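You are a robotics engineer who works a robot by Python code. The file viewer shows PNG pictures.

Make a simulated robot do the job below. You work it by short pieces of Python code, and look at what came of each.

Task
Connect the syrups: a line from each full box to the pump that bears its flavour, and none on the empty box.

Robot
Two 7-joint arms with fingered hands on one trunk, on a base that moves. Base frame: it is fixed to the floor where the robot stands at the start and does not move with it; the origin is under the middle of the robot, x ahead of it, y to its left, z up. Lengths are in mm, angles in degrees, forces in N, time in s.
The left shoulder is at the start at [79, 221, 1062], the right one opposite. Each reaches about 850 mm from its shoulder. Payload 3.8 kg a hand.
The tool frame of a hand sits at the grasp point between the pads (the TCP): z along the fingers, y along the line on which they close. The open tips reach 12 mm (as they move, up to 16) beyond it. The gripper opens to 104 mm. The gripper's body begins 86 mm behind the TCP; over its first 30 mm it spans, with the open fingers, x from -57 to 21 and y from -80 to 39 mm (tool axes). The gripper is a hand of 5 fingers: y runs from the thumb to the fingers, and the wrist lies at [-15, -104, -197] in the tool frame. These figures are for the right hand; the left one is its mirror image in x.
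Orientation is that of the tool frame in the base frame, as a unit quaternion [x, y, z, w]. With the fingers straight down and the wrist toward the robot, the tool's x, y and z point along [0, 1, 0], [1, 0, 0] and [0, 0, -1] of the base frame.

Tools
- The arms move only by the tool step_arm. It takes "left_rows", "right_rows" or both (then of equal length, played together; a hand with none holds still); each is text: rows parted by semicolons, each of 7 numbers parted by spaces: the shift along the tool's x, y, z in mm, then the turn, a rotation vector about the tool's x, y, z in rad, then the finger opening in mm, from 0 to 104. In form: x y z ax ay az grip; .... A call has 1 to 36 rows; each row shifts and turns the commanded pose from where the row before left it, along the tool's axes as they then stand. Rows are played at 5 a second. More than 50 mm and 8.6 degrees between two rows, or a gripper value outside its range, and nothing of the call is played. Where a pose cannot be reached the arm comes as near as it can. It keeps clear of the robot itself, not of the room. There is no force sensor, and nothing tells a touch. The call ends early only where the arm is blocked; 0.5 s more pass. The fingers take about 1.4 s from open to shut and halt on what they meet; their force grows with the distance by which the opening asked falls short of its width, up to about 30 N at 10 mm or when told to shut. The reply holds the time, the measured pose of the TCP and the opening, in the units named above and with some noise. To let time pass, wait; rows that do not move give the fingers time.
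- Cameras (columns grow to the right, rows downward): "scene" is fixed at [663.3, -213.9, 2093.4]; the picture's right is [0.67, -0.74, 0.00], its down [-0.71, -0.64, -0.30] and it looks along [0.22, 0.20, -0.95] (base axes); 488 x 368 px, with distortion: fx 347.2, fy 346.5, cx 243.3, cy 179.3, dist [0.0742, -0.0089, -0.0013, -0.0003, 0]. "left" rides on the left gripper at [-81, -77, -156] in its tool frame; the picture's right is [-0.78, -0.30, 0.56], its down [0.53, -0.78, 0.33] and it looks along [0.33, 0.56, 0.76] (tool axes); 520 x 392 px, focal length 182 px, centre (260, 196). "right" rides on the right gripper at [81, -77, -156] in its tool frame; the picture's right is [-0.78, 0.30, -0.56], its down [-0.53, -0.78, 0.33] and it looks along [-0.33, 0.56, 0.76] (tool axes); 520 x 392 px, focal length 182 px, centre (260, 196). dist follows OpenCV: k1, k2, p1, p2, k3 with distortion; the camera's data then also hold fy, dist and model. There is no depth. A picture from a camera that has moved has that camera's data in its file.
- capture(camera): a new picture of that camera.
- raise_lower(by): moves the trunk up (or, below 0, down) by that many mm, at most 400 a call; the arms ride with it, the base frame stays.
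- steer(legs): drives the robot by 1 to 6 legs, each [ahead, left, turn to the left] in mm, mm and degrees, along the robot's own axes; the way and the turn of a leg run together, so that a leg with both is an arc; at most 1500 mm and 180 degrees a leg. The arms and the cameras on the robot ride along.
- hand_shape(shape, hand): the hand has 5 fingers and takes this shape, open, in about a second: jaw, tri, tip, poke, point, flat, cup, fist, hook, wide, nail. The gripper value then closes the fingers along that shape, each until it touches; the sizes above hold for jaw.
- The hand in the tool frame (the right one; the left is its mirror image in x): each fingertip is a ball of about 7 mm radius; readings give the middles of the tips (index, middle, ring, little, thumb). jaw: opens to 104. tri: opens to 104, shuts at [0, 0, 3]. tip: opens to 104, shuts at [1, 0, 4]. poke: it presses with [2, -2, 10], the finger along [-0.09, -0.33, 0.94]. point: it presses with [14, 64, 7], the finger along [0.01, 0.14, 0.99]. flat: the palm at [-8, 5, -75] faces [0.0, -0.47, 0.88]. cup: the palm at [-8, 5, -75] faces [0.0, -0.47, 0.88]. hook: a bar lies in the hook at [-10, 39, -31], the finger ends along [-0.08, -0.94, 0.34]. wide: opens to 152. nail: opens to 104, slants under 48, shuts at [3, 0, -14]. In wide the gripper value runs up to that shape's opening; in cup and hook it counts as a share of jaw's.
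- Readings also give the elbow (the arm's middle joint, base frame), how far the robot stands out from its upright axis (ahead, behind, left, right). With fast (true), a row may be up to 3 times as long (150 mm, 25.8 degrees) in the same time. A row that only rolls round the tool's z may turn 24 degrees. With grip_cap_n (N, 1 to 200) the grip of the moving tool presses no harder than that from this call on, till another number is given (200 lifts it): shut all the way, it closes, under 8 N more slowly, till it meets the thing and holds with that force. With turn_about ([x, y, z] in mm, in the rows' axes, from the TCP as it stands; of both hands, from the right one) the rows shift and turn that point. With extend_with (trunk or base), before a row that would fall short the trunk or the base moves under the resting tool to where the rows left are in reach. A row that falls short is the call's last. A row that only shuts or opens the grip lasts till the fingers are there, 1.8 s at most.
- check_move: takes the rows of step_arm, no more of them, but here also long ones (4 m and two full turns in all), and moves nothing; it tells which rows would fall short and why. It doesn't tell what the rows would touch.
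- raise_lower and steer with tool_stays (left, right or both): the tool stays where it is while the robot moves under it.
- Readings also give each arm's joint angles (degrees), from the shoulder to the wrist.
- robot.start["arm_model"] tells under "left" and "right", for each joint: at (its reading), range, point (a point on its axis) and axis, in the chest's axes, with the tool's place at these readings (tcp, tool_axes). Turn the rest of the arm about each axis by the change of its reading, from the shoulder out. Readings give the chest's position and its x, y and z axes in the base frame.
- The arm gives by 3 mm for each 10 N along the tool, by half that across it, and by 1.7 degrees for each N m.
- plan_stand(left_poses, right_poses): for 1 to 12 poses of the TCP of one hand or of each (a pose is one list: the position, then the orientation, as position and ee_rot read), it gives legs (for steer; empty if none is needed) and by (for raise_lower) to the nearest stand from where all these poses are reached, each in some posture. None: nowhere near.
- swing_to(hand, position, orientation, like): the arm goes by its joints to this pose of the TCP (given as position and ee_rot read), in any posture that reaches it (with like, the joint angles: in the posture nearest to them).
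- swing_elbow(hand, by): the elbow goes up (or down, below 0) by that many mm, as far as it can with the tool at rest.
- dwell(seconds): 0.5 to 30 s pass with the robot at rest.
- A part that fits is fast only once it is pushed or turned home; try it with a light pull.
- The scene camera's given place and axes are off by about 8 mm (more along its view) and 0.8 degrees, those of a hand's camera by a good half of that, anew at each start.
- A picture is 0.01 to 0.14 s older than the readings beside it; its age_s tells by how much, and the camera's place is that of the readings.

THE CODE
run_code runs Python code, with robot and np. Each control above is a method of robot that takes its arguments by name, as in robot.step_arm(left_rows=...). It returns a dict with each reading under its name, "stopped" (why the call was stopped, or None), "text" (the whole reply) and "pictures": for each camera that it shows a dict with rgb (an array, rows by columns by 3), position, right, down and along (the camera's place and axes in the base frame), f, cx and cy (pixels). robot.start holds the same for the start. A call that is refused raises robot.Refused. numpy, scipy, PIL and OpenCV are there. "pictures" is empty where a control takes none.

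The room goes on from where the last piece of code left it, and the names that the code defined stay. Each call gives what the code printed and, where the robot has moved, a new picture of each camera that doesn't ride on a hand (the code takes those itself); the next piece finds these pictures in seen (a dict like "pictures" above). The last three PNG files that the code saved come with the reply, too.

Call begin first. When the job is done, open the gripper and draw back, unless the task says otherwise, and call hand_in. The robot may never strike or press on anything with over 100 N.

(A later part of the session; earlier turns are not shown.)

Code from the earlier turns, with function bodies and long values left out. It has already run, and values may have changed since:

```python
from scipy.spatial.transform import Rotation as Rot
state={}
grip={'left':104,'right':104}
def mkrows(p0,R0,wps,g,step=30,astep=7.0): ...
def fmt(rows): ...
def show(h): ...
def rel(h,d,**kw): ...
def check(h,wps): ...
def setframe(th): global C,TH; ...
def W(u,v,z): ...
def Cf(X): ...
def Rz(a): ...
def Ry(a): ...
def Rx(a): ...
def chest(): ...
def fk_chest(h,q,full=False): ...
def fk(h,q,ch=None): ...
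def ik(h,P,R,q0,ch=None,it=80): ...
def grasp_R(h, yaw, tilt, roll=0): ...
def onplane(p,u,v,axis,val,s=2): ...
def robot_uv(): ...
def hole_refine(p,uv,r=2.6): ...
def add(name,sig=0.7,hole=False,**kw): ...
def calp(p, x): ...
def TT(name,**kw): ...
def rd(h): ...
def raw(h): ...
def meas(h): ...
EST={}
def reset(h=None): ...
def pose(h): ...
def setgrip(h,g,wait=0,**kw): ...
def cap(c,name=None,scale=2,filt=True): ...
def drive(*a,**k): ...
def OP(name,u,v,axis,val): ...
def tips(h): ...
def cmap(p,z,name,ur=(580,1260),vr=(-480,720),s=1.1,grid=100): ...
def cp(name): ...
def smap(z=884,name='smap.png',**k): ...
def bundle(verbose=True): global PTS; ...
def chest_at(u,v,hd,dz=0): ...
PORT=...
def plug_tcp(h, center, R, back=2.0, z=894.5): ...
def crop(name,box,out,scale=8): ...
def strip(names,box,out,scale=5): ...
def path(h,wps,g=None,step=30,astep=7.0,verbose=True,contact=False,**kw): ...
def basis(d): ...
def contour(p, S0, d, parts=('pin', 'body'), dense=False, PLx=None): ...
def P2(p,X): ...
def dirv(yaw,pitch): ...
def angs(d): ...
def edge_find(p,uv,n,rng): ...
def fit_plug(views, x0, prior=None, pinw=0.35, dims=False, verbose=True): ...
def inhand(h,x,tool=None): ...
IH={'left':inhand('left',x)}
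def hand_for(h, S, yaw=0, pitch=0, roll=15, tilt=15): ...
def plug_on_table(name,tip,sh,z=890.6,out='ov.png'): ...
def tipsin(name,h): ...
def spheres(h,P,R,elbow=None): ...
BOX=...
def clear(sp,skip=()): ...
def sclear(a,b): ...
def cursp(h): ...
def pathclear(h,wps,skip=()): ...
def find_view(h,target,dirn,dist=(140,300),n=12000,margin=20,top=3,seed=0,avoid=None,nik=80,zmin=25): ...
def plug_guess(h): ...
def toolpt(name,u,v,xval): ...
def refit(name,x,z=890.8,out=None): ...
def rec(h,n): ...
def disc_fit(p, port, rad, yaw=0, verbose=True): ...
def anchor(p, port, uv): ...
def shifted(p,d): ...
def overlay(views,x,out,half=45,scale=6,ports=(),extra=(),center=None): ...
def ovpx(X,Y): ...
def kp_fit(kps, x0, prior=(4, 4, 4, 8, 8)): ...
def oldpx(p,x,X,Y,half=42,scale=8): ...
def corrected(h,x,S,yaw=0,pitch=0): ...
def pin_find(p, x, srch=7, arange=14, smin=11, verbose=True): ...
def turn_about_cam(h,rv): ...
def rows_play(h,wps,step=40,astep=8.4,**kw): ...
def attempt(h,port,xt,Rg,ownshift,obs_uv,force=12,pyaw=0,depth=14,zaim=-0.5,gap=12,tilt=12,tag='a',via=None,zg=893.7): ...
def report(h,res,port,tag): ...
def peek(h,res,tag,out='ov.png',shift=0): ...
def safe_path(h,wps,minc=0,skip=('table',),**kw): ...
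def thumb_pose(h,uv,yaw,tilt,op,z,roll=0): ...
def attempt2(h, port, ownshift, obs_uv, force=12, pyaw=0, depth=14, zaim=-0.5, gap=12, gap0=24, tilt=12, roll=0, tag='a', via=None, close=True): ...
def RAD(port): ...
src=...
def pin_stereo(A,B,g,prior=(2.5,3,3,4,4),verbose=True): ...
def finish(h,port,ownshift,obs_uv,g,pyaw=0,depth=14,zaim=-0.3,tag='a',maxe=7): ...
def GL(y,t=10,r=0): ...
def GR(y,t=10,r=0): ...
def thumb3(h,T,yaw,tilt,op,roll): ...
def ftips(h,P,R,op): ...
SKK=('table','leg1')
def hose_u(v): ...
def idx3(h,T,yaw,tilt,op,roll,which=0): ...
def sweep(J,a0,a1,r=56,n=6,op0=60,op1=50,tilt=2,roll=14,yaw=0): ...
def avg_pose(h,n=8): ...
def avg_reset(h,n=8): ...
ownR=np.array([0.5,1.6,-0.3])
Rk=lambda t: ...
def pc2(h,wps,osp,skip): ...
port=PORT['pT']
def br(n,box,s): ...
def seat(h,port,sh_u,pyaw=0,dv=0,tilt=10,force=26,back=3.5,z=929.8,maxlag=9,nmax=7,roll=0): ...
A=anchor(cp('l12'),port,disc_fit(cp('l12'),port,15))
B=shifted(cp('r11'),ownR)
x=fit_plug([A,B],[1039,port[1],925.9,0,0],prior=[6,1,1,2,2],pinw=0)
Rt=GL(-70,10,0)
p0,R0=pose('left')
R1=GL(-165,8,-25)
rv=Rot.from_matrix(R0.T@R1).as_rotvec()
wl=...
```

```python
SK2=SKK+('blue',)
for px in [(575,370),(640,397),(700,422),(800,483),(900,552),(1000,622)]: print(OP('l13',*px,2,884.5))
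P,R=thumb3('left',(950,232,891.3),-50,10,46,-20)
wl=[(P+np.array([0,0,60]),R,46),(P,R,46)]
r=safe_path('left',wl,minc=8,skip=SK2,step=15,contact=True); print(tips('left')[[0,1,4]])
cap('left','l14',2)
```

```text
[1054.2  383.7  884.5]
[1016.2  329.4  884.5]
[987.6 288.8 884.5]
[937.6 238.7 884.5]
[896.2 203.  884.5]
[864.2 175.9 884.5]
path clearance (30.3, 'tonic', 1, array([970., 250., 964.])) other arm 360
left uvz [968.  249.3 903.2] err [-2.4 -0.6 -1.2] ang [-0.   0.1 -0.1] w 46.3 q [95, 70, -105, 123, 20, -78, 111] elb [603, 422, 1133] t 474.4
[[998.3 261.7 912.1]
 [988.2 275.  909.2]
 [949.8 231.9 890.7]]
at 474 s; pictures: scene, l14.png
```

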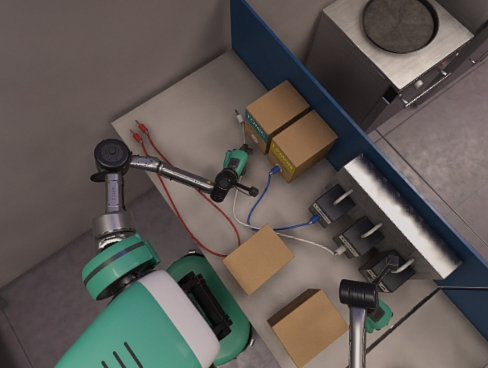

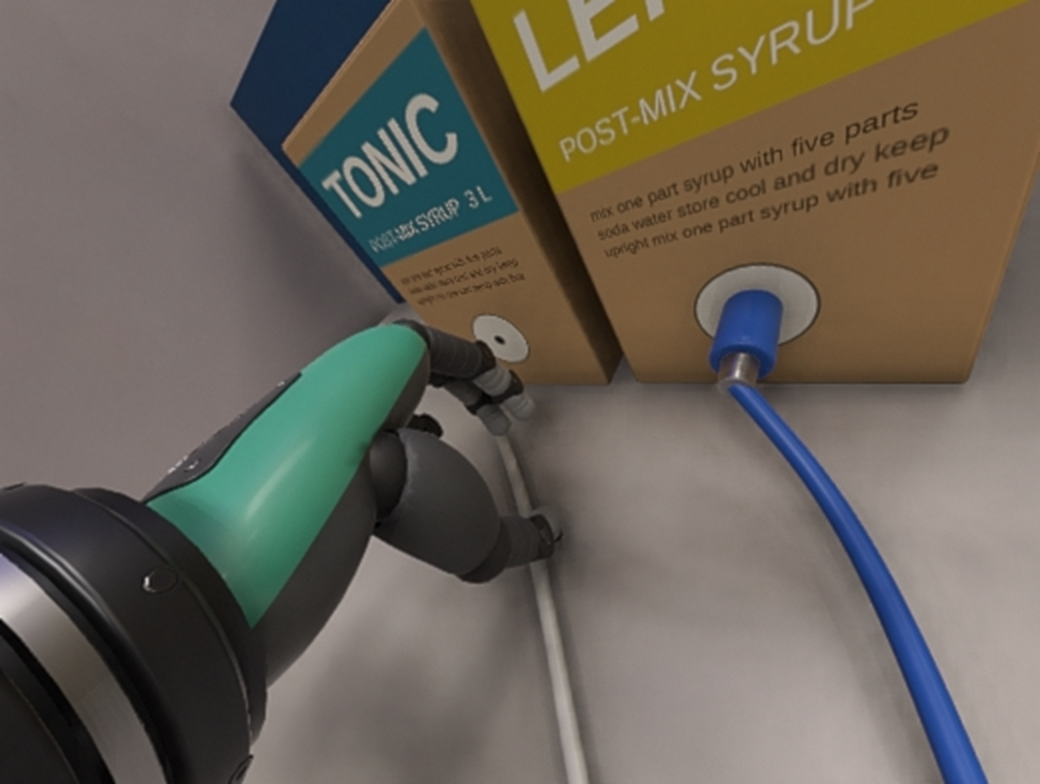

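```python
steps=[((940,265),-48,10,46,-18),((928,320),-42,10,48,-17),((917,380),-35,10,50,-16)]
wl=[(*thumb3('left',(*T,891.2),yw,tl,op,ro),op) for T,yw,tl,op,ro in steps]
r=safe_path('left',wl,minc=8,skip=SK2,step=12,contact=True); print(tips('left')[[0,1,4]])
cap('left','l14',2); smap(ur=(640,1140),vr=(-250,620),s=1.5)
```

```text
path clearance (31.3, 'tonic', 1, array([970., 253., 904.])) other arm 381
left uvz [932.8 405.1 902.6] err [-0.9  0.2 -0.2] ang [-0.  -0.  -0.1] w 49.7 q [93, 88, -101, 118, 26, -71, 106] elb [515, 449, 1138] t 477.7
[[959.6 424.9 909.3]
 [945.6 435.9 906.5]
 [915.9 380.  891.3]]
at 478 s; pictures: scene, l14.png, smap.png
```

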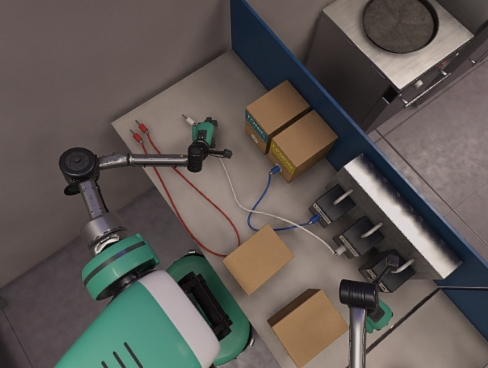

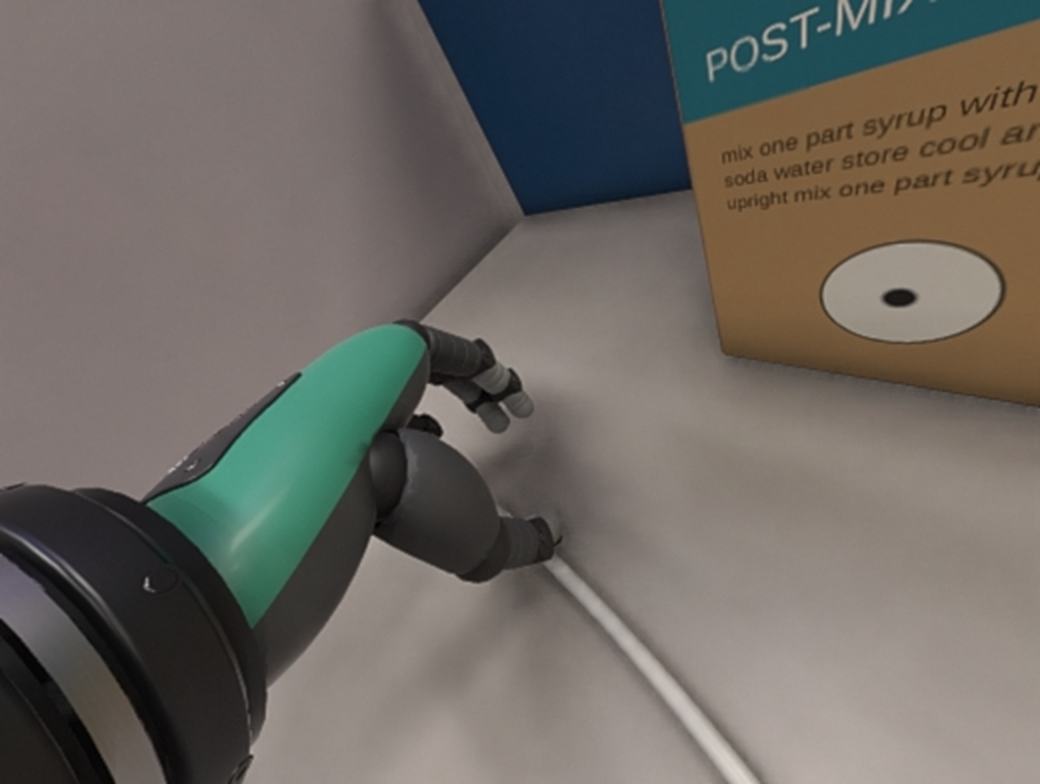

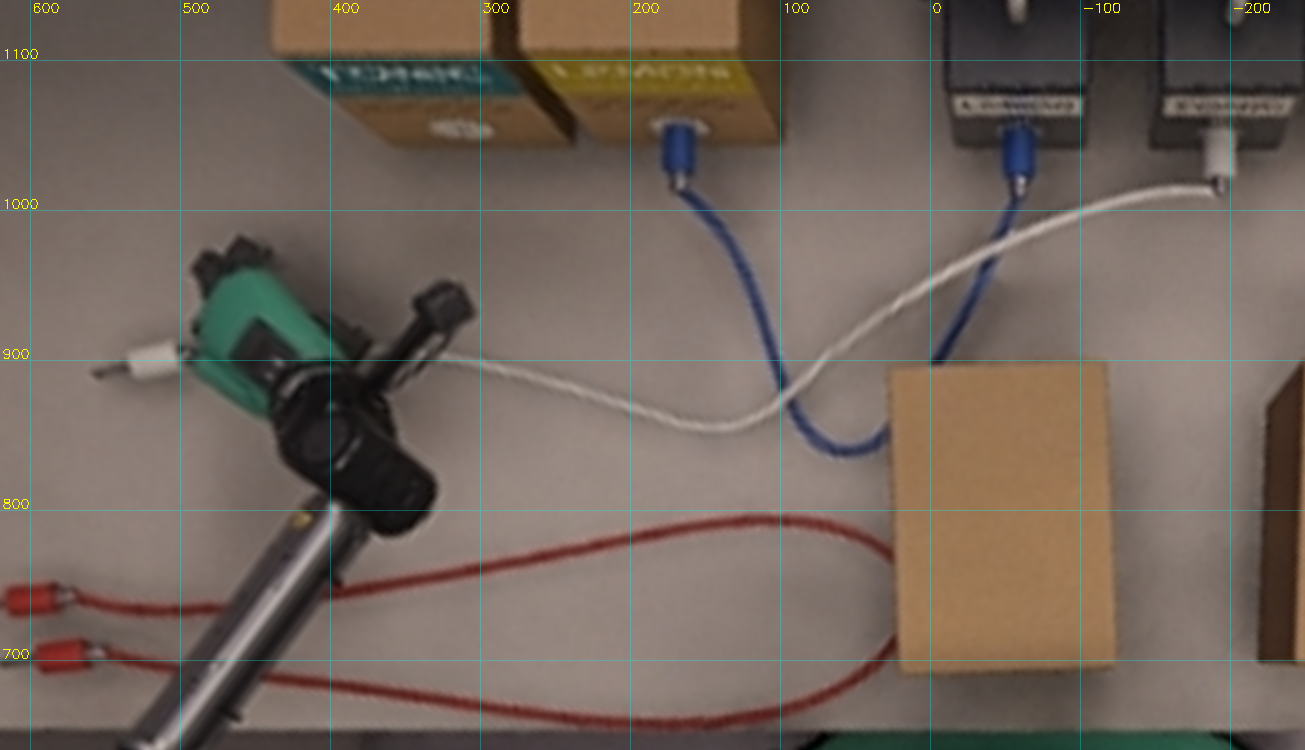

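```python
steps=[((922,420),-20,8,54,-17),((926,455),0,6,60,-17)]
wl=[(*thumb3('left',(*T,891.2),yw,tl,op,ro),op) for T,yw,tl,op,ro in steps]
r=safe_path('left',wl,minc=8,skip=SK2,step=10,astep=5,contact=True); print(tips('left')[[0,1,4]])
cap('left','l14',2); smap(ur=(640,1140),vr=(-250,620),s=1.5)
```

```text
path clearance (27.7, 'tonic', 8, array([926., 490., 905.])) other arm 512
left uvz [925.5 489.  905.3] err [-0.2 -0.5  0.5] ang [ 0.2 -0.1  0.1] w 59.3 q [93, 74, -99, 96, 36, -96, 118] elb [587, 430, 1136] t 480.4
[[935.2 525.3 912. ]
 [917.2 526.1 911.4]
 [925.9 454.6 891.2]]
at 480 s; pictures: scene, l14.png, smap.png
```

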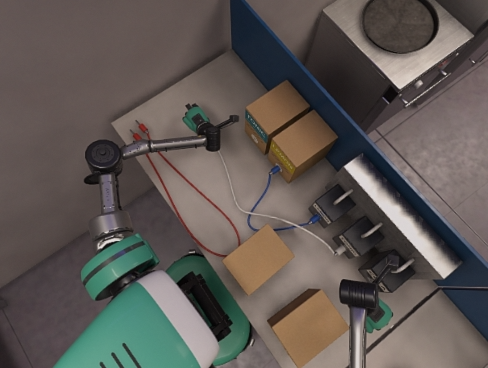

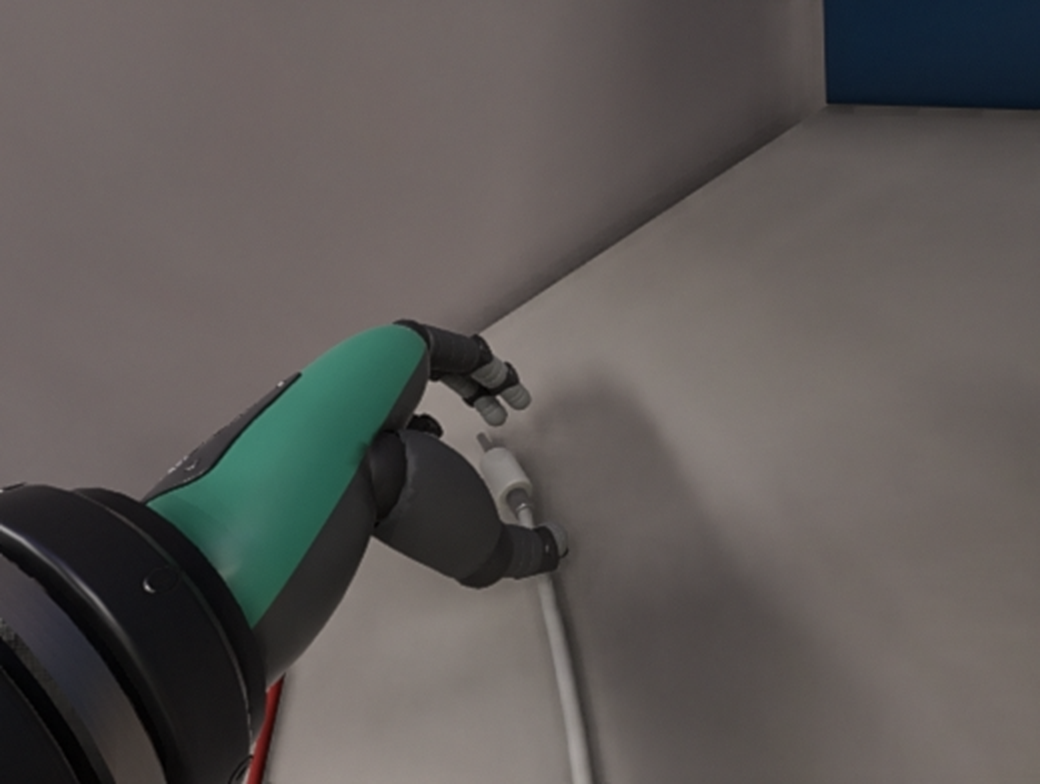

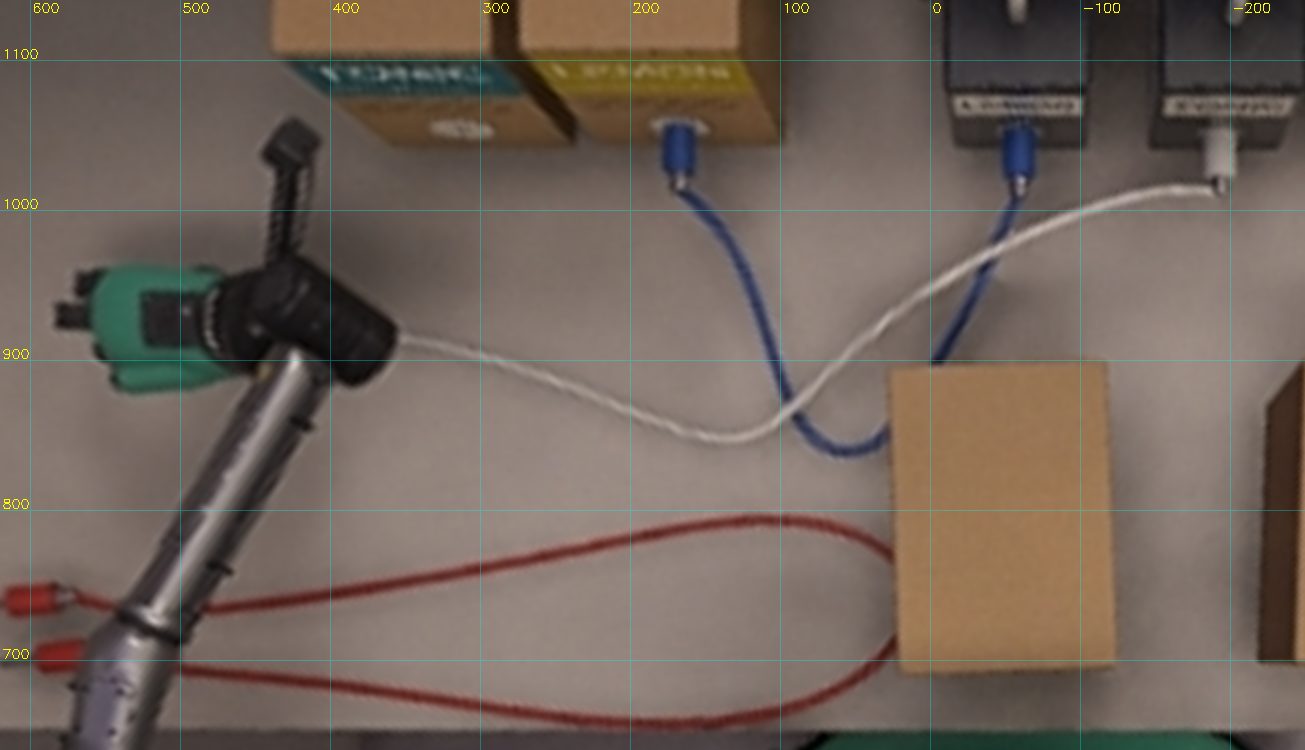

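```python
c,y,x=plug_on_table('l14',(483,435),(496,457))
J=c-Cf(dirv(y,0))*26.5; print('J',J,OP('l14',523,510,2,890.6))
T=tips('left')[4]
def sweepT(h,T,J,angs_,r=50,roll=0,tilt=6):
    # thumb stays at T; the index finger runs on an arc round J
    out=[]; s=1 if h=='left' else -1
    for a in angs_:
        F=J+Cf(dirv(a,0))*r; dv=(F-T)[:2]; D=np.linalg.norm(dv); Y=np.sqrt(D*D-8.7**2)
        yaw=np.degrees(np.arctan2(dv[1],dv[0]))-s*90+s*np.degrees(np.arcsin(8.7/D)); op=Y-14.5
        out.append((*thumb3(h,(T[0],T[1],891.3),yaw,tilt,op,roll),op)); print(a,round(yaw),round(op))
    return out
sw=sweepT('left',T,J,[y+20,90,70,50,30,10,-8],roll=-1,tilt=4)
p0,R0=pose('left'); print(robot.check_move(left_rows=fmt(mkrows(p0,R0,sw,grip['left'],step=150,astep=30)))['text'][:300]); print(pathclear('left',sw,skip=SK2))
```

```text
plug [900.77 513.54 890.65 107.83  -2.11] sd [0.26 0.46 0.22 0.48 0.84] tip [891.59 542.08 889.55]
centre [905.2 499.7 890.6] yaw 107.8
J [913.3 474.5 890.6] [914.4 474.4 890.6]
127.83007046333803 43 58
90 17 56
70 4 52
50 -10 46
30 -25 39
10 -41 31
-8 -58 24
every row is in reach
left fingertips at the last pose, as now bent (base frame): [[1049.0, 285.0, 891.0], [1042.0, 302.0, 890.0], [993.0, 304.0, 947.0], [988.0, 314.0, 953.0], [976.0, 266.0, 890.0]]
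path clearance (24.0, 'tonic', 8, array([921., 488., 903.])) other arm 529
24.0
at 480 s; pictures: scene, ov.png
```

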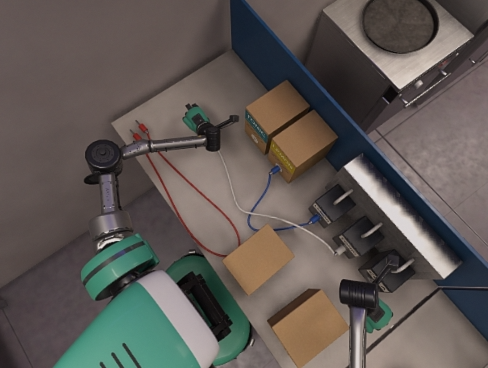

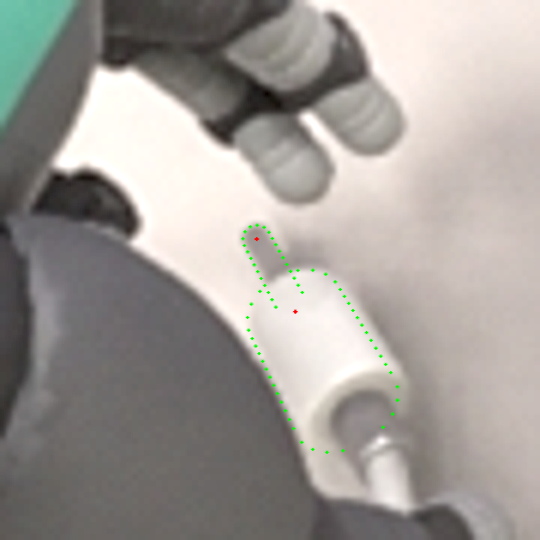

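```python
steps=[((910,410),0,6,60,-17),((890,355),5,6,60,-17)]
wl=[(*thumb3('left',(*T_,891.2),yw,tl,op,ro),op) for T_,yw,tl,op,ro in steps]
r=safe_path('left',wl,minc=8,skip=SK2,step=10,astep=5,contact=True); print(tips('left')[[0,1,4]])
cap('left','l14',2); smap(ur=(640,1140),vr=(-250,620),s=1.5)
```

```text
path clearance (28.7, 'tonic', 8, array([924., 485., 905.])) other arm 439
left uvz [884.9 390.3 906.2] err [-1.8  1.   1.3] ang [ 0.1 -0.3 -0.2] w 59.5 q [93, 70, -99, 110, 41, -113, 134] elb [605, 420, 1135] t 483.2
[[893.1 425.8 912. ]
 [875.  425.1 911.4]
 [890.2 354.  890.8]]
at 483 s; pictures: scene, l14.png, smap.png
```

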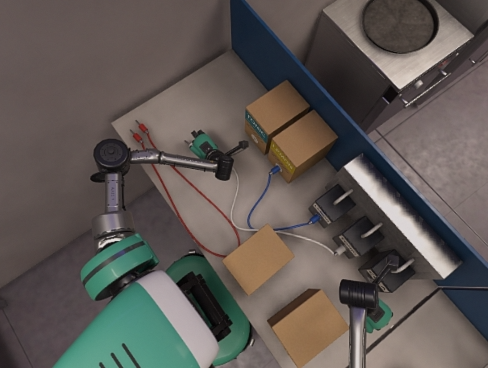

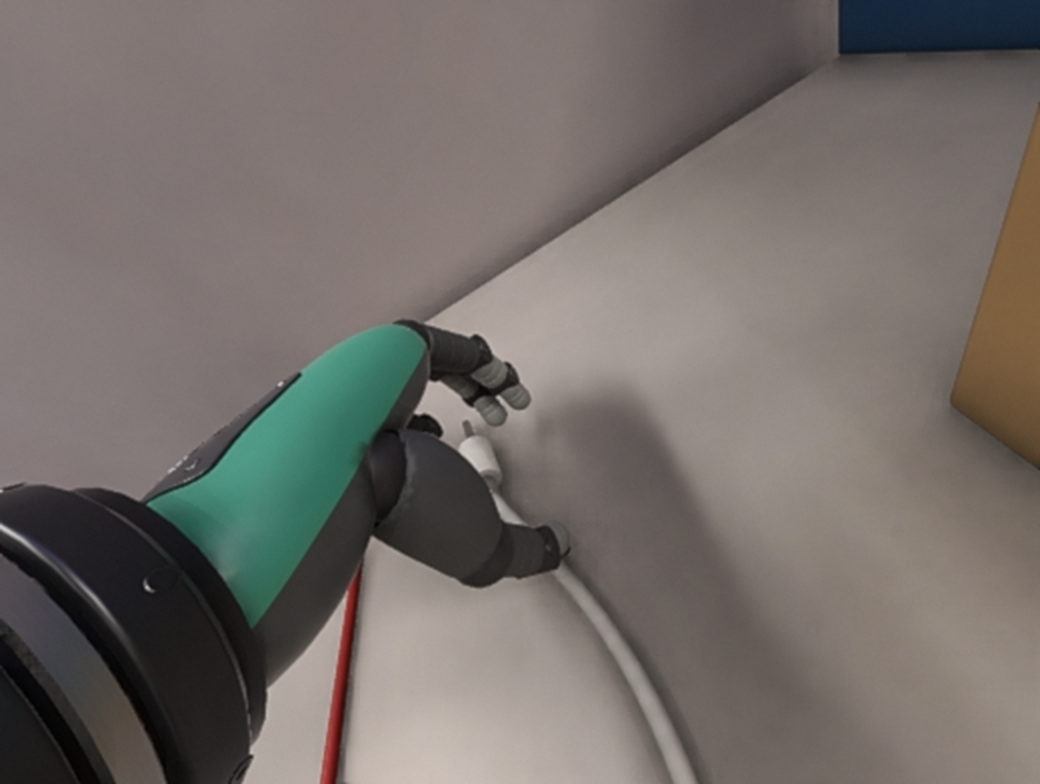

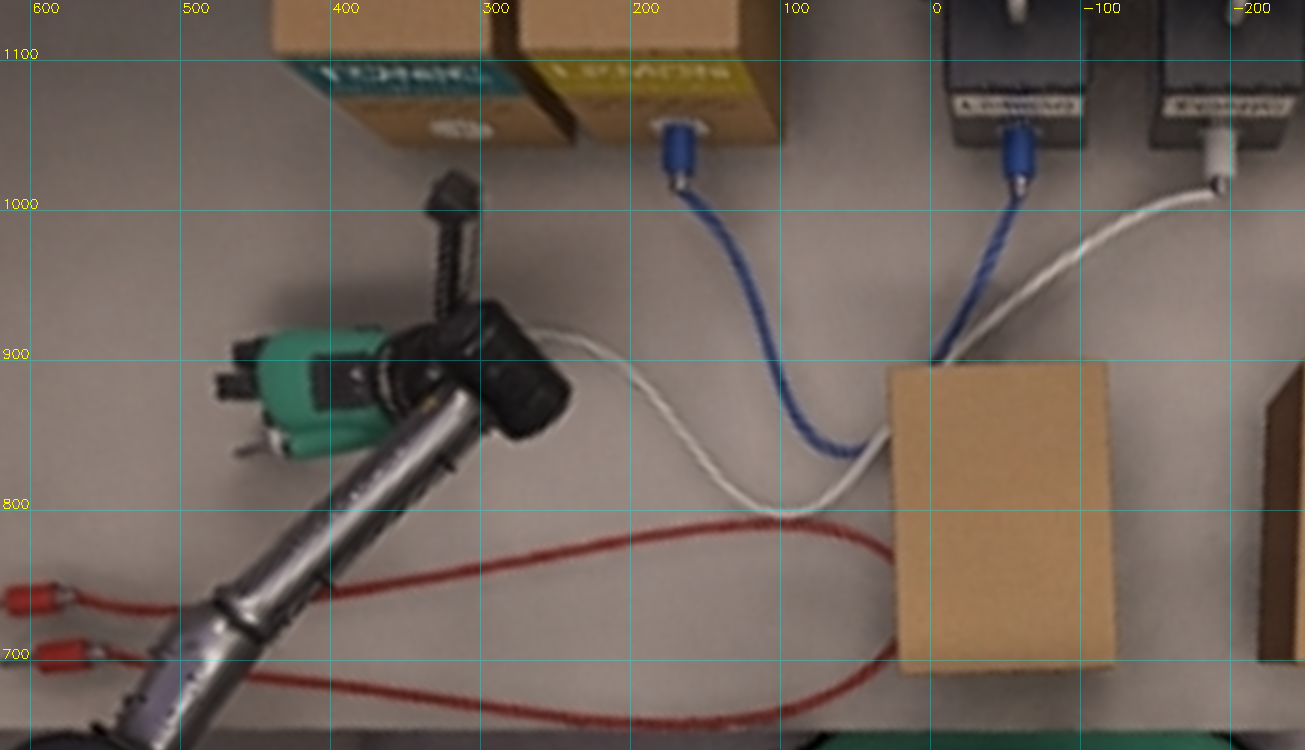

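```python
steps=[((928,402),0,5,60,-17)]
wl=[(*thumb3('left',(*T_,891.2),yw,tl,op,ro),op) for T_,yw,tl,op,ro in steps]
r=safe_path('left',wl,minc=8,skip=SK2,step=10,astep=5,contact=True); print(tips('left')[[0,1,4]])
cap('left','l14',2)
```

```text
path clearance (22.2, 'tonic', 8, array([928., 437., 905.])) other arm 443
left uvz [925.5 436.8 906. ] err [-2.3  0.2  1.1] ang [-0.2  0.1  0.2] w 59.7 q [98, 70, -103, 100, 40, -102, 123] elb [605, 421, 1141] t 485.1
[[937.2 472.3 911.9]
 [919.2 473.  911.6]
 [928.2 400.9 890.8]]
at 485 s; pictures: scene, l14.png
```

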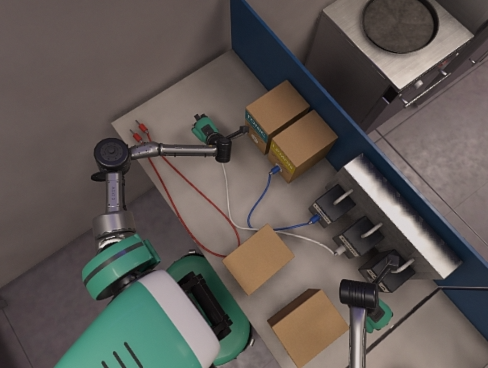

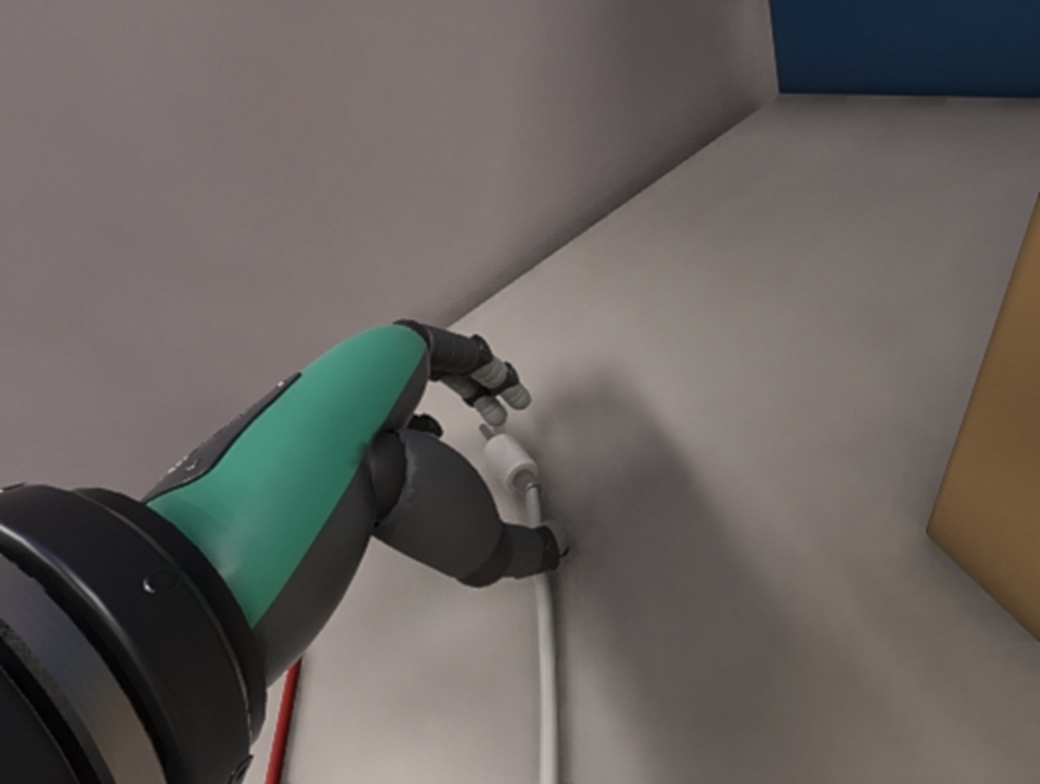

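```python
c,y,x=plug_on_table('l14',(481,426),(498,446))
J=c-Cf(dirv(y,0))*26.5; print('J',J,OP('l14',532,488,2,890.6))
T=tips('left')[4]
for px in [(545,600),(547,700),(549,780)]: print(OP('l14',*px,2,884.5))
sw=sweepT('left',T,J,[y+17,100,80,60,40,20,0],r=54,roll=0,tilt=3)
P0,R0_,op=sw[0]; yaw0=angs(-R0_[:,0])[0]
pre=(*thumb3('left',(T[0],T[1],891.3),yaw0,3,op,-15),op)
p0,R0=pose('left'); print(robot.check_move(left_rows=fmt(mkrows(p0,R0,[pre]+sw,grip['left'],step=150,astep=30)))['text'][:300]); print(pathclear('left',[pre]+sw,skip=SK2))
```

```text
plug [907.65 466.94 890.59 113.84  -1.26] sd [0.27 0.42 0.2  0.46 0.83] tip [895.53 494.37 889.94]
centre [913.5 453.7 890.6] yaw 113.8
J [924.2 429.4 890.6] [923.9 429.9 890.6]
[916.8 379.7 884.5]
[910.4 347.7 884.5]
[906.7 328.1 884.5]
130.84077189160104 36 65
100 15 68
80 2 67
60 -11 64
40 -24 58
20 -37 51
0 -52 42
every row is in reach
left fingertips at the last pose, as now bent (base frame): [[1048.0, 242.0, 890.0], [1040.0, 258.0, 889.0], [992.0, 255.0, 947.0], [986.0, 264.0, 954.0], [977.0, 215.0, 891.0]]
path clearance (-11.3, 'tonic', 8, array([910., 432., 904.])) other arm 480
-11.3
at 485 s; pictures: scene, ov.png
```

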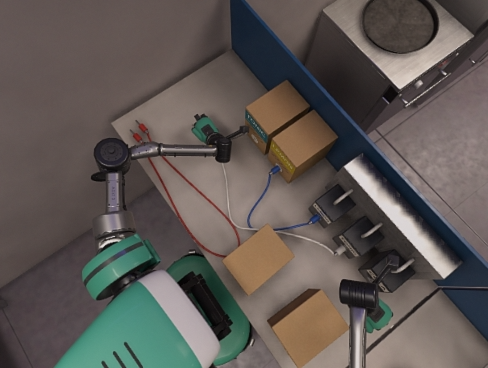

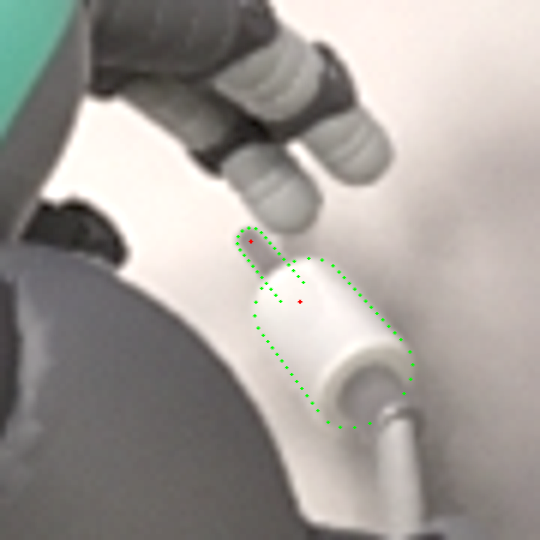

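```python
sh=np.array([-8,8,0.]); T2=T+sh; J2=J+sh
sw=sweepT('left',T2,J2,[y+19,100,80,60,40],r=54,roll=-1.5,tilt=9)
P0,R0_,op=sw[0]; yaw0=angs(-R0_[:,0])[0]
pre0=(*thumb3('left',(T2[0],T2[1],891.3),5,12,op,-17),op)
pre=(*thumb3('left',(T2[0],T2[1],891.3),yaw0,13,op,-14),op)
r=safe_path('left',[pre0,pre],minc=6,skip=SK2,step=8,astep=5,contact=True)
cap('left','l15',2); print(tips('left')[[0,1,4]])
```

```text
132.84077189160104 37 64
100 15 68
80 2 67
60 -11 64
40 -24 58
path clearance (16.9, 'tonic', 8, array([897., 438., 904.])) other arm 483
left uvz [896.9 439.5 903.9] err [-0.4  1.2  0.2] ang [ 0.1 -0.3 -0.1] w 63.3 q [100, 62, -107, 88, 57, -115, 153] elb [639, 399, 1149] t 487.3
[[882.1 474.2 911.7]
 [867.7 465.1 906.8]
 [920.1 408.6 891. ]]
at 487 s; pictures: scene, l15.png
```

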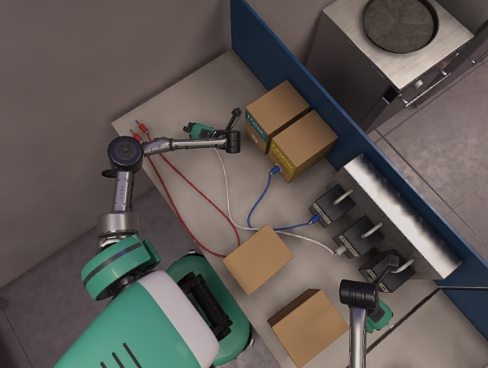

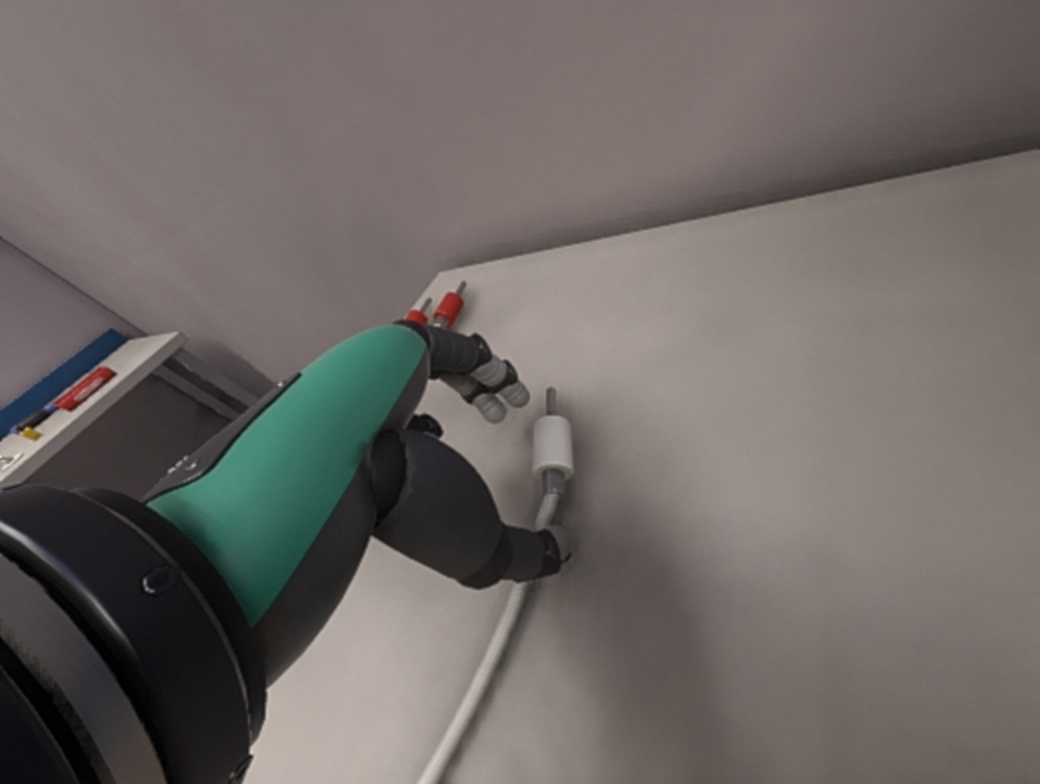

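```python
c,y,x=plug_on_table('l15',(550,389),(552,423),out=None)
J2=c-Cf(dirv(y,0))*26.5; print('J',J2); T2=tips('left')[4]
sw=sweepT('left',T2,J2,[y+19,100,80,60,40,20],r=55,roll=-1.5,tilt=8)
r=safe_path('left',sw,minc=6,skip=SK2,step=5,astep=3.5,contact=True)
cap('left','l16',2); print(tips('left')[[0,1,4]])
```

```text
plug [897.51 468.74 890.64 112.97  -1.1 ] sd [0.22 0.28 0.21 0.44 0.8 ] tip [885.81 496.35 890.06]
centre [903.2 455.4 890.6] yaw 113.0
J [913.5 431.  890.6]
131.96820145728793 41 62
100 18 63
80 4 62
60 -10 58
40 -24 53
20 -39 46
path clearance (18.8, 'tonic', 8, array([897., 438., 903.])) other arm 491
left uvz [937.6 430.1 895.2] err [-1.1 -1.9  0.2] ang [-0.   0.1  0.1] w 45.0 q [97, 88, -100, 106, 50, -63, 84] elb [522, 446, 1144] t 493.7
[[965.2 449.9 893.5]
 [951.3 460.5 891.4]
 [920.2 407.6 891.2]]
at 494 s; pictures: scene, l16.png
```

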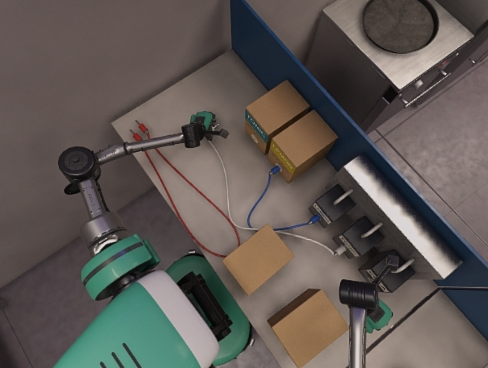

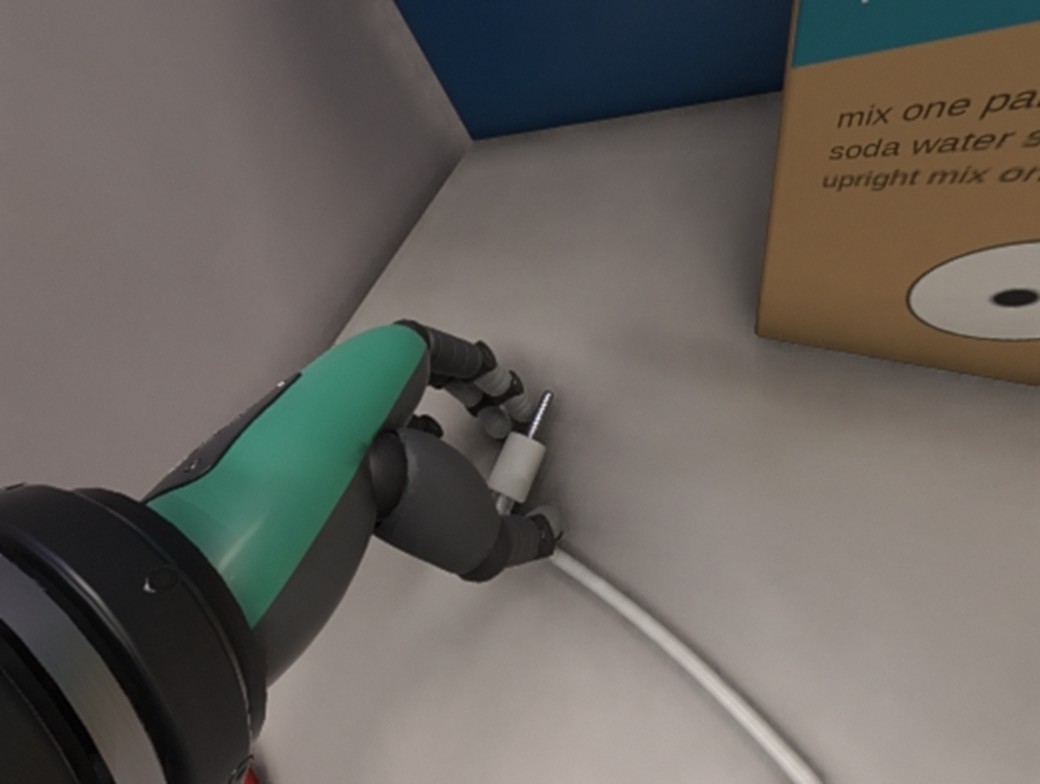

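```python
c,y,x=plug_on_table('l16',(550,392),(528,442),out=None)
J2=c-Cf(dirv(y,0))*26.5; print('J',J2); T2=tips('left')[4]
for px in [(565,558),(620,597),(700,668)]: print(OP('l16',*px,2,884.5))
port=PORT['tonic']; Ri=GL(0,10,-2)
av=np.r_[spheres('left',W(983,298,928),Ri,W(690,400,1180)),spheres('left',W(1026,298,928),Ri,W(700,380,1180)),spheres('left',W(965,298,895),Ri,W(680,400,1150)),cursp('left')]
allv=[]
for dirn in [(-0.45,-0.85,0.25),(-0.35,-0.88,0.35),(-0.65,-0.7,0.25)]:
    print(dirn); allv+=find_view('right',port+np.array([-15,0,0]),dirn,dist=(130,340),n=25000,margin=15,avoid=av,nik=150,top=3)
```

```text
plug [949.88 437.67 890.74   8.09  -7.47] sd [0.12 0.29 0.37 0.82 0.93] tip [979.33 441.86 886.84]
centre [935.5 435.6 890.7] yaw 8.1
J [909.3 431.9 890.7]
[910.3 395.  884.5]
[909.6 367.5 884.5]
[904.8 334.5 884.5]
(-0.45, -0.85, 0.25)
0 score 2.14 tcp [831.8 234.5 959.3] z [ 39.  84. -38.] turn 96 cam [ 871.9   54.3 1011.7] px (167, 122) q [ 102.   -2. -101.   83.  -61.   37.   35.] elb [ 761.5 -248.3 1166. ] (19.1, 'cola', 7) 23
1 score 2.16 tcp [817.9 243.3 969.5] z [ 37.  87. -32.] turn 95 cam [ 862.9   62.5 1015.7] px (200, 110) q [ 103.   -2. -101.   86.  -61.   33.   33.] elb [ 761.1 -248.2 1172.2] (22.0, 'cola', 7) 30
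2 score 2.38 tcp [805.6 231.9 999.8] z [ 37.  86. -35.] turn 107 cam [ 840.1   44.4 1021.7] px (193, 137) q [ 106.    2. -101.   90.  -44.   29.   35.] elb [ 761.6 -270.3 1185.6] (15.4, 'cola', 8) 24
(-0.35, -0.88, 0.35)
0 score 2.01 tcp [833.  200.9 963.7] z [ 24.  88. -41.] turn 81 cam [ 903.5   39.4 1039.6] px (187, 105) q [102.   2. -98.  84. -61.  49.  20.] elb [ 762.9 -265.7 1167.7] (15.7, 'blue', 1) 19
1 score 2.34 tcp [818.  238.  965.9] z [ 35.  78. -52.] turn 86 cam [ 866.3   73.  1051.2] px (192, 131) q [105.  -8. -98.  78. -63.  50.  39.] elb [ 754.9 -218.1 1182.1] (44.0, 'cola', 8) 21
2 score 2.39 tcp [827.5 226.1 966.5] z [ 35.  86. -38.] turn 77 cam [ 876.3   66.4 1061. ] px (182, 61) q [ 106.   -3. -100.   87.  -77.   45.   33.] elb [ 758.6 -240.4 1186.6] (28.2, 'blue', 1) 26
(-0.65, -0.7, 0.25)
0 score 1.93 tcp [835.6 294.  967.1] z [ 49.  84. -21.] turn 100 cam [ 855.8  107.  1005.2] px (201, 73) q [ 104.  -11. -105.   78.  -75.   23.   47.] elb [ 751.4 -201.5 1173.5] (23.7, 'cola', 11) 20
1 score 2.15 tcp [816.7 277.  987.9] z [ 54.  79. -28.] turn 110 cam [ 819.4   86.7 1012.8] px (187, 105) q [ 115.   -9. -111.   86.  -59.   13.   56.] elb [ 745.7 -212.7 1224.1] (42.6, 'cola', 10) 31
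2 score 2.16 tcp [823.  273.3 964.2] z [ 55.  82. -19.] turn 108 cam [829.4  82.7 985.4] px (181, 96) q [ 117.  -11. -118.   88.  -60.    4.   53.] elb [ 741.6 -203.7 1229.8] (17.9, 'cola', 10) 37
at 494 s; pictures: none, as the robot has not moved
```

```python
P,R=allv[1]; P=P+np.array([0,0,8]); p0,R0=pose('right')
rv=Rot.from_matrix(R0.T@R).as_rotvec(); Rk=lambda t,R0=R0,rv=rv:R0@Rot.from_rotvec(rv*t).as_matrix()
wr=[(W(900,-100,1170),Rk(0.35)),(W(840,130,1140),Rk(0.8)),(P+W(0,-10,70),R),(P,R)]
r=safe_path('right',wr,minc=12,skip=SK2)
print(clear(cursp('right'),SK2),sclear(cursp('right'),av))
cap('right','r12',2)
```

```text
path clearance (26.6, 'cola', 8, array([ 818.,  236., 1028.])) other arm 72
right uvz [816.6 242.5 975.2] err [-1.3 -0.7 -2.3] ang [-0.   0.1  0.2] w 33.5 q [110, -3, -106, 86, -50, 30, 28] elb [757, -243, 1199] t 498.9
(25.0, 'cola', 7) 28.273802126869086
at 499 s; pictures: scene, r12.png
```

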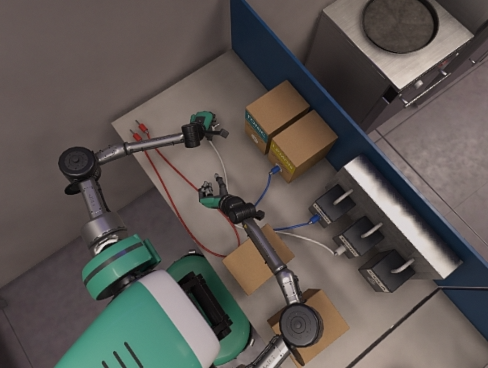

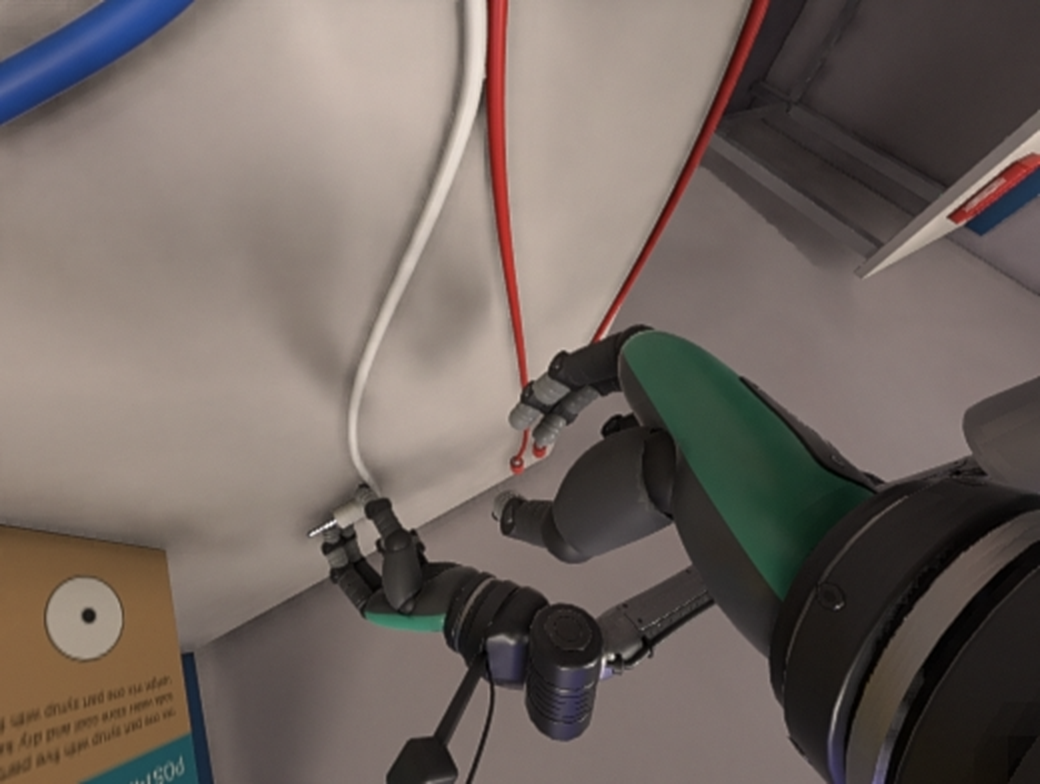

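```python
T=tips('left')[4]
steps=[(-34,54),(-12,52),(-12,35),(-22,30),(-32,26),(-41,24)]
wl=[(*thumb3('left',(T[0],T[1]-(1.5 if i>2 else 0),891.1),yw,9,op,-1.5),op) for i,(yw,op) in enumerate(steps)]
r=safe_path('left',wl,minc=6,skip=SK2,step=3,astep=4,contact=True); print(tips('left')[[0,1,4]])
cap('left','l17',0); cap('right','r13',0)
crop('l17',(200,160,320,300),'c.png',6); crop('r13',(130,220,230,300),'c2.png',8)
```

```text
path clearance (53.0, 'tonic', 8, array([927., 440., 895.])) other arm 72
left uvz [932.7 420.2 896.3] err [ 0.5 -0.5  1.8] ang [-0.1 -0.1  0. ] w 24.6 q [95, 89, -98, 108, 49, -62, 85] elb [511, 451, 1146] t 503.5
[[951.6 429.8 892.2]
 [938.  440.8 889.8]
 [919.7 405.9 891.1]]
at 504 s; pictures: scene, c.png, c2.png
```

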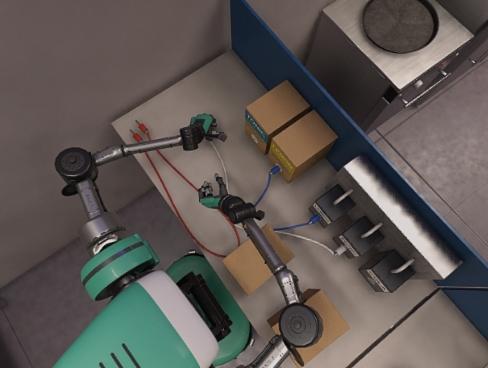

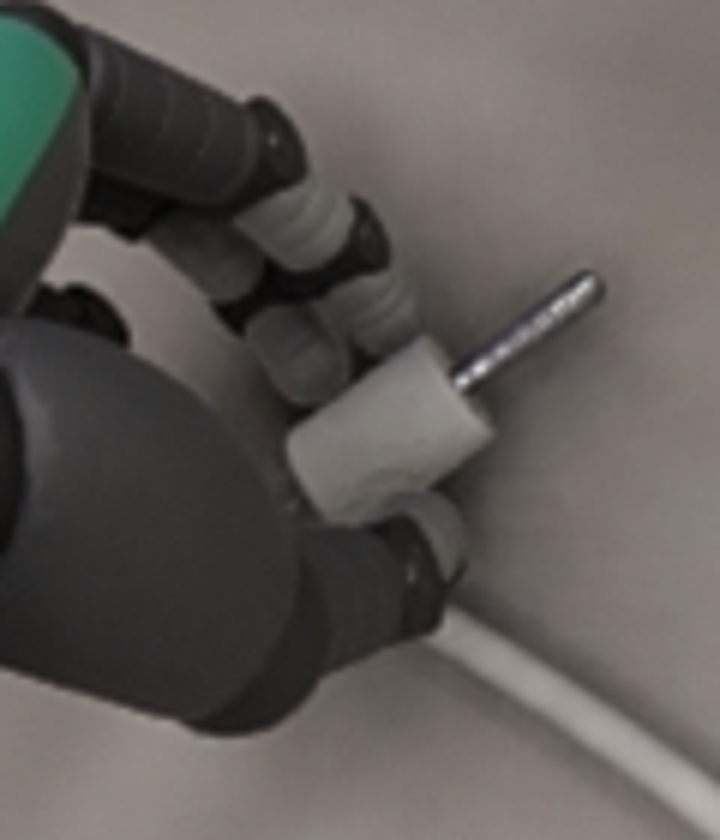

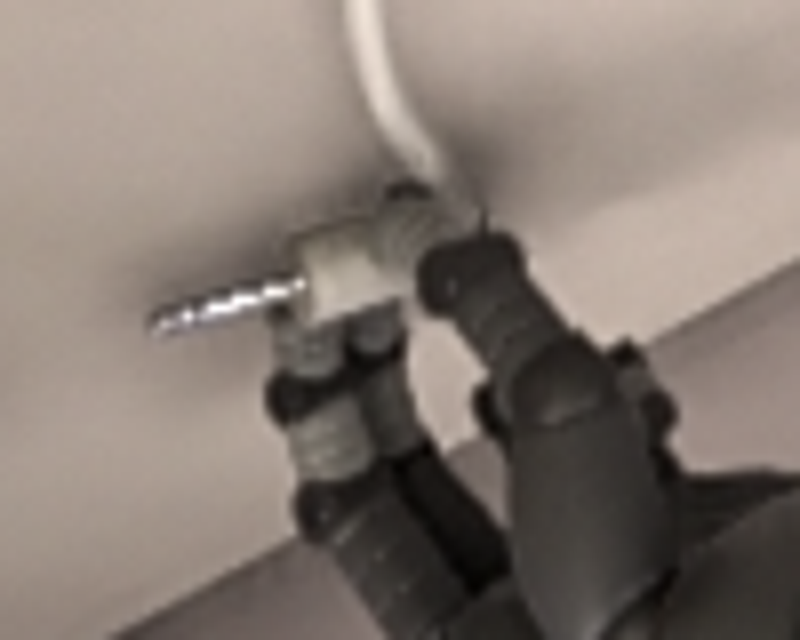

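```python
src2=src.replace("sc=sc-0.02*dd**2","sc=sc-0.02*dd**2-0.003*((c+sh-(line[0]+line[1])/2)@tl*16/np.linalg.norm(line[1]-line[0]))**2")
exec(src2)
def attempt3(h,port,ownshift,force=12,pyaw=0,depth=14,gap=13,gap0=30,tilt=10,roll=0,tag='a',via=None,obs=None,zs=892.0):
    o='left' if h=='right' else 'right'; port=np.array(port[:3],float); n=Cf(dirv(pyaw,0)); ownshift=np.array(ownshift,float)
    setgrip(h,0,grip_cap_n=force)
    S=port-ownshift-n*(30+gap0); S[2]=zs
    rows_play(h,(via or [])+[hand_for(h,S,yaw=pyaw,tilt=tilt,roll=roll)],step=18,astep=8)
    if obs is not None: rows_play(o,obs,step=48)
    cap(h,h[0]+tag+'1',0); cap(o,o[0]+tag+'1',0); uvO=disc_fit(cp(o[0]+tag+'1'),port,RAD(port),pyaw)
    B=shifted(cp(h[0]+tag+'1'),ownshift); g=plug_guess(h)+np.r_[ownshift,0,0]
    a,b,s=pin_find(B,g)
    if s<0.07: print('pin not found'); return None
    x1=kp_fit([(B,a,27),(B,b,None)],g,prior=(3,3,0.4,6,0.7))
    S=port-n*(30+gap); S[2]+=0.3
    P,R=corrected(h,x1,S,pyaw,-0.3); Pm=P-W(*n)*(gap0-gap)*0.75-np.array([0,0,12])
    rows_play(h,[(Pm,R),(P,R)],step=24)
    res=finish(h,port,ownshift,uvO,np.array([*S,pyaw,0]),pyaw=pyaw,depth=depth,tag=tag)
    report(h,res,port,tag); return res
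p,R=avg_pose('left',6); e=p-pose('left')[0]; print(Cf(e)); EST['left'][0]=pose('left')[0]+e*np.array([1,1,0])
t=np.radians(9); d=np.array([-np.cos(t),0,np.sin(t)]); IH['left']=(np.array([-0.3,0,4.0])+d*14.5,d)
P,R=hand_for('left',np.array([port[0]-68,port[1],892.5]),yaw=0,tilt=9,roll=3)
P2_,R2_=hand_for('left',port-np.array([43,0,0]),yaw=0,tilt=9,roll=3); P3_,R3_=hand_for('left',port-np.array([0,0,0]),yaw=0,tilt=9,roll=3)
wps=[(P,R),(P2_-W(19,0,12),R),(P2_,R2_),(P3_,R3_)]
print(Cf(P),pathclear('left',wps[:3],skip=SK2)); print(clear(spheres('left',P3_,R3_)[3:],SK2))
p0,R0=pose('left'); print(robot.check_move(left_rows=fmt(mkrows(p0,R0,wps,grip['left'],step=150,astep=30)))['text'][:100])
```

```text
[ 0.5 -0.5  1.8]
path clearance (3.7, 'tonic', 8, array([959., 298., 904.])) other arm 22
[956.9 297.9 896.4] 3.7
(-3.5, 'tonic', 0)
every row is in reach
left fingertips at the last pose, as now bent (base frame): [[1074.0, 118.0, 9
at 504 s; pictures: scene
```

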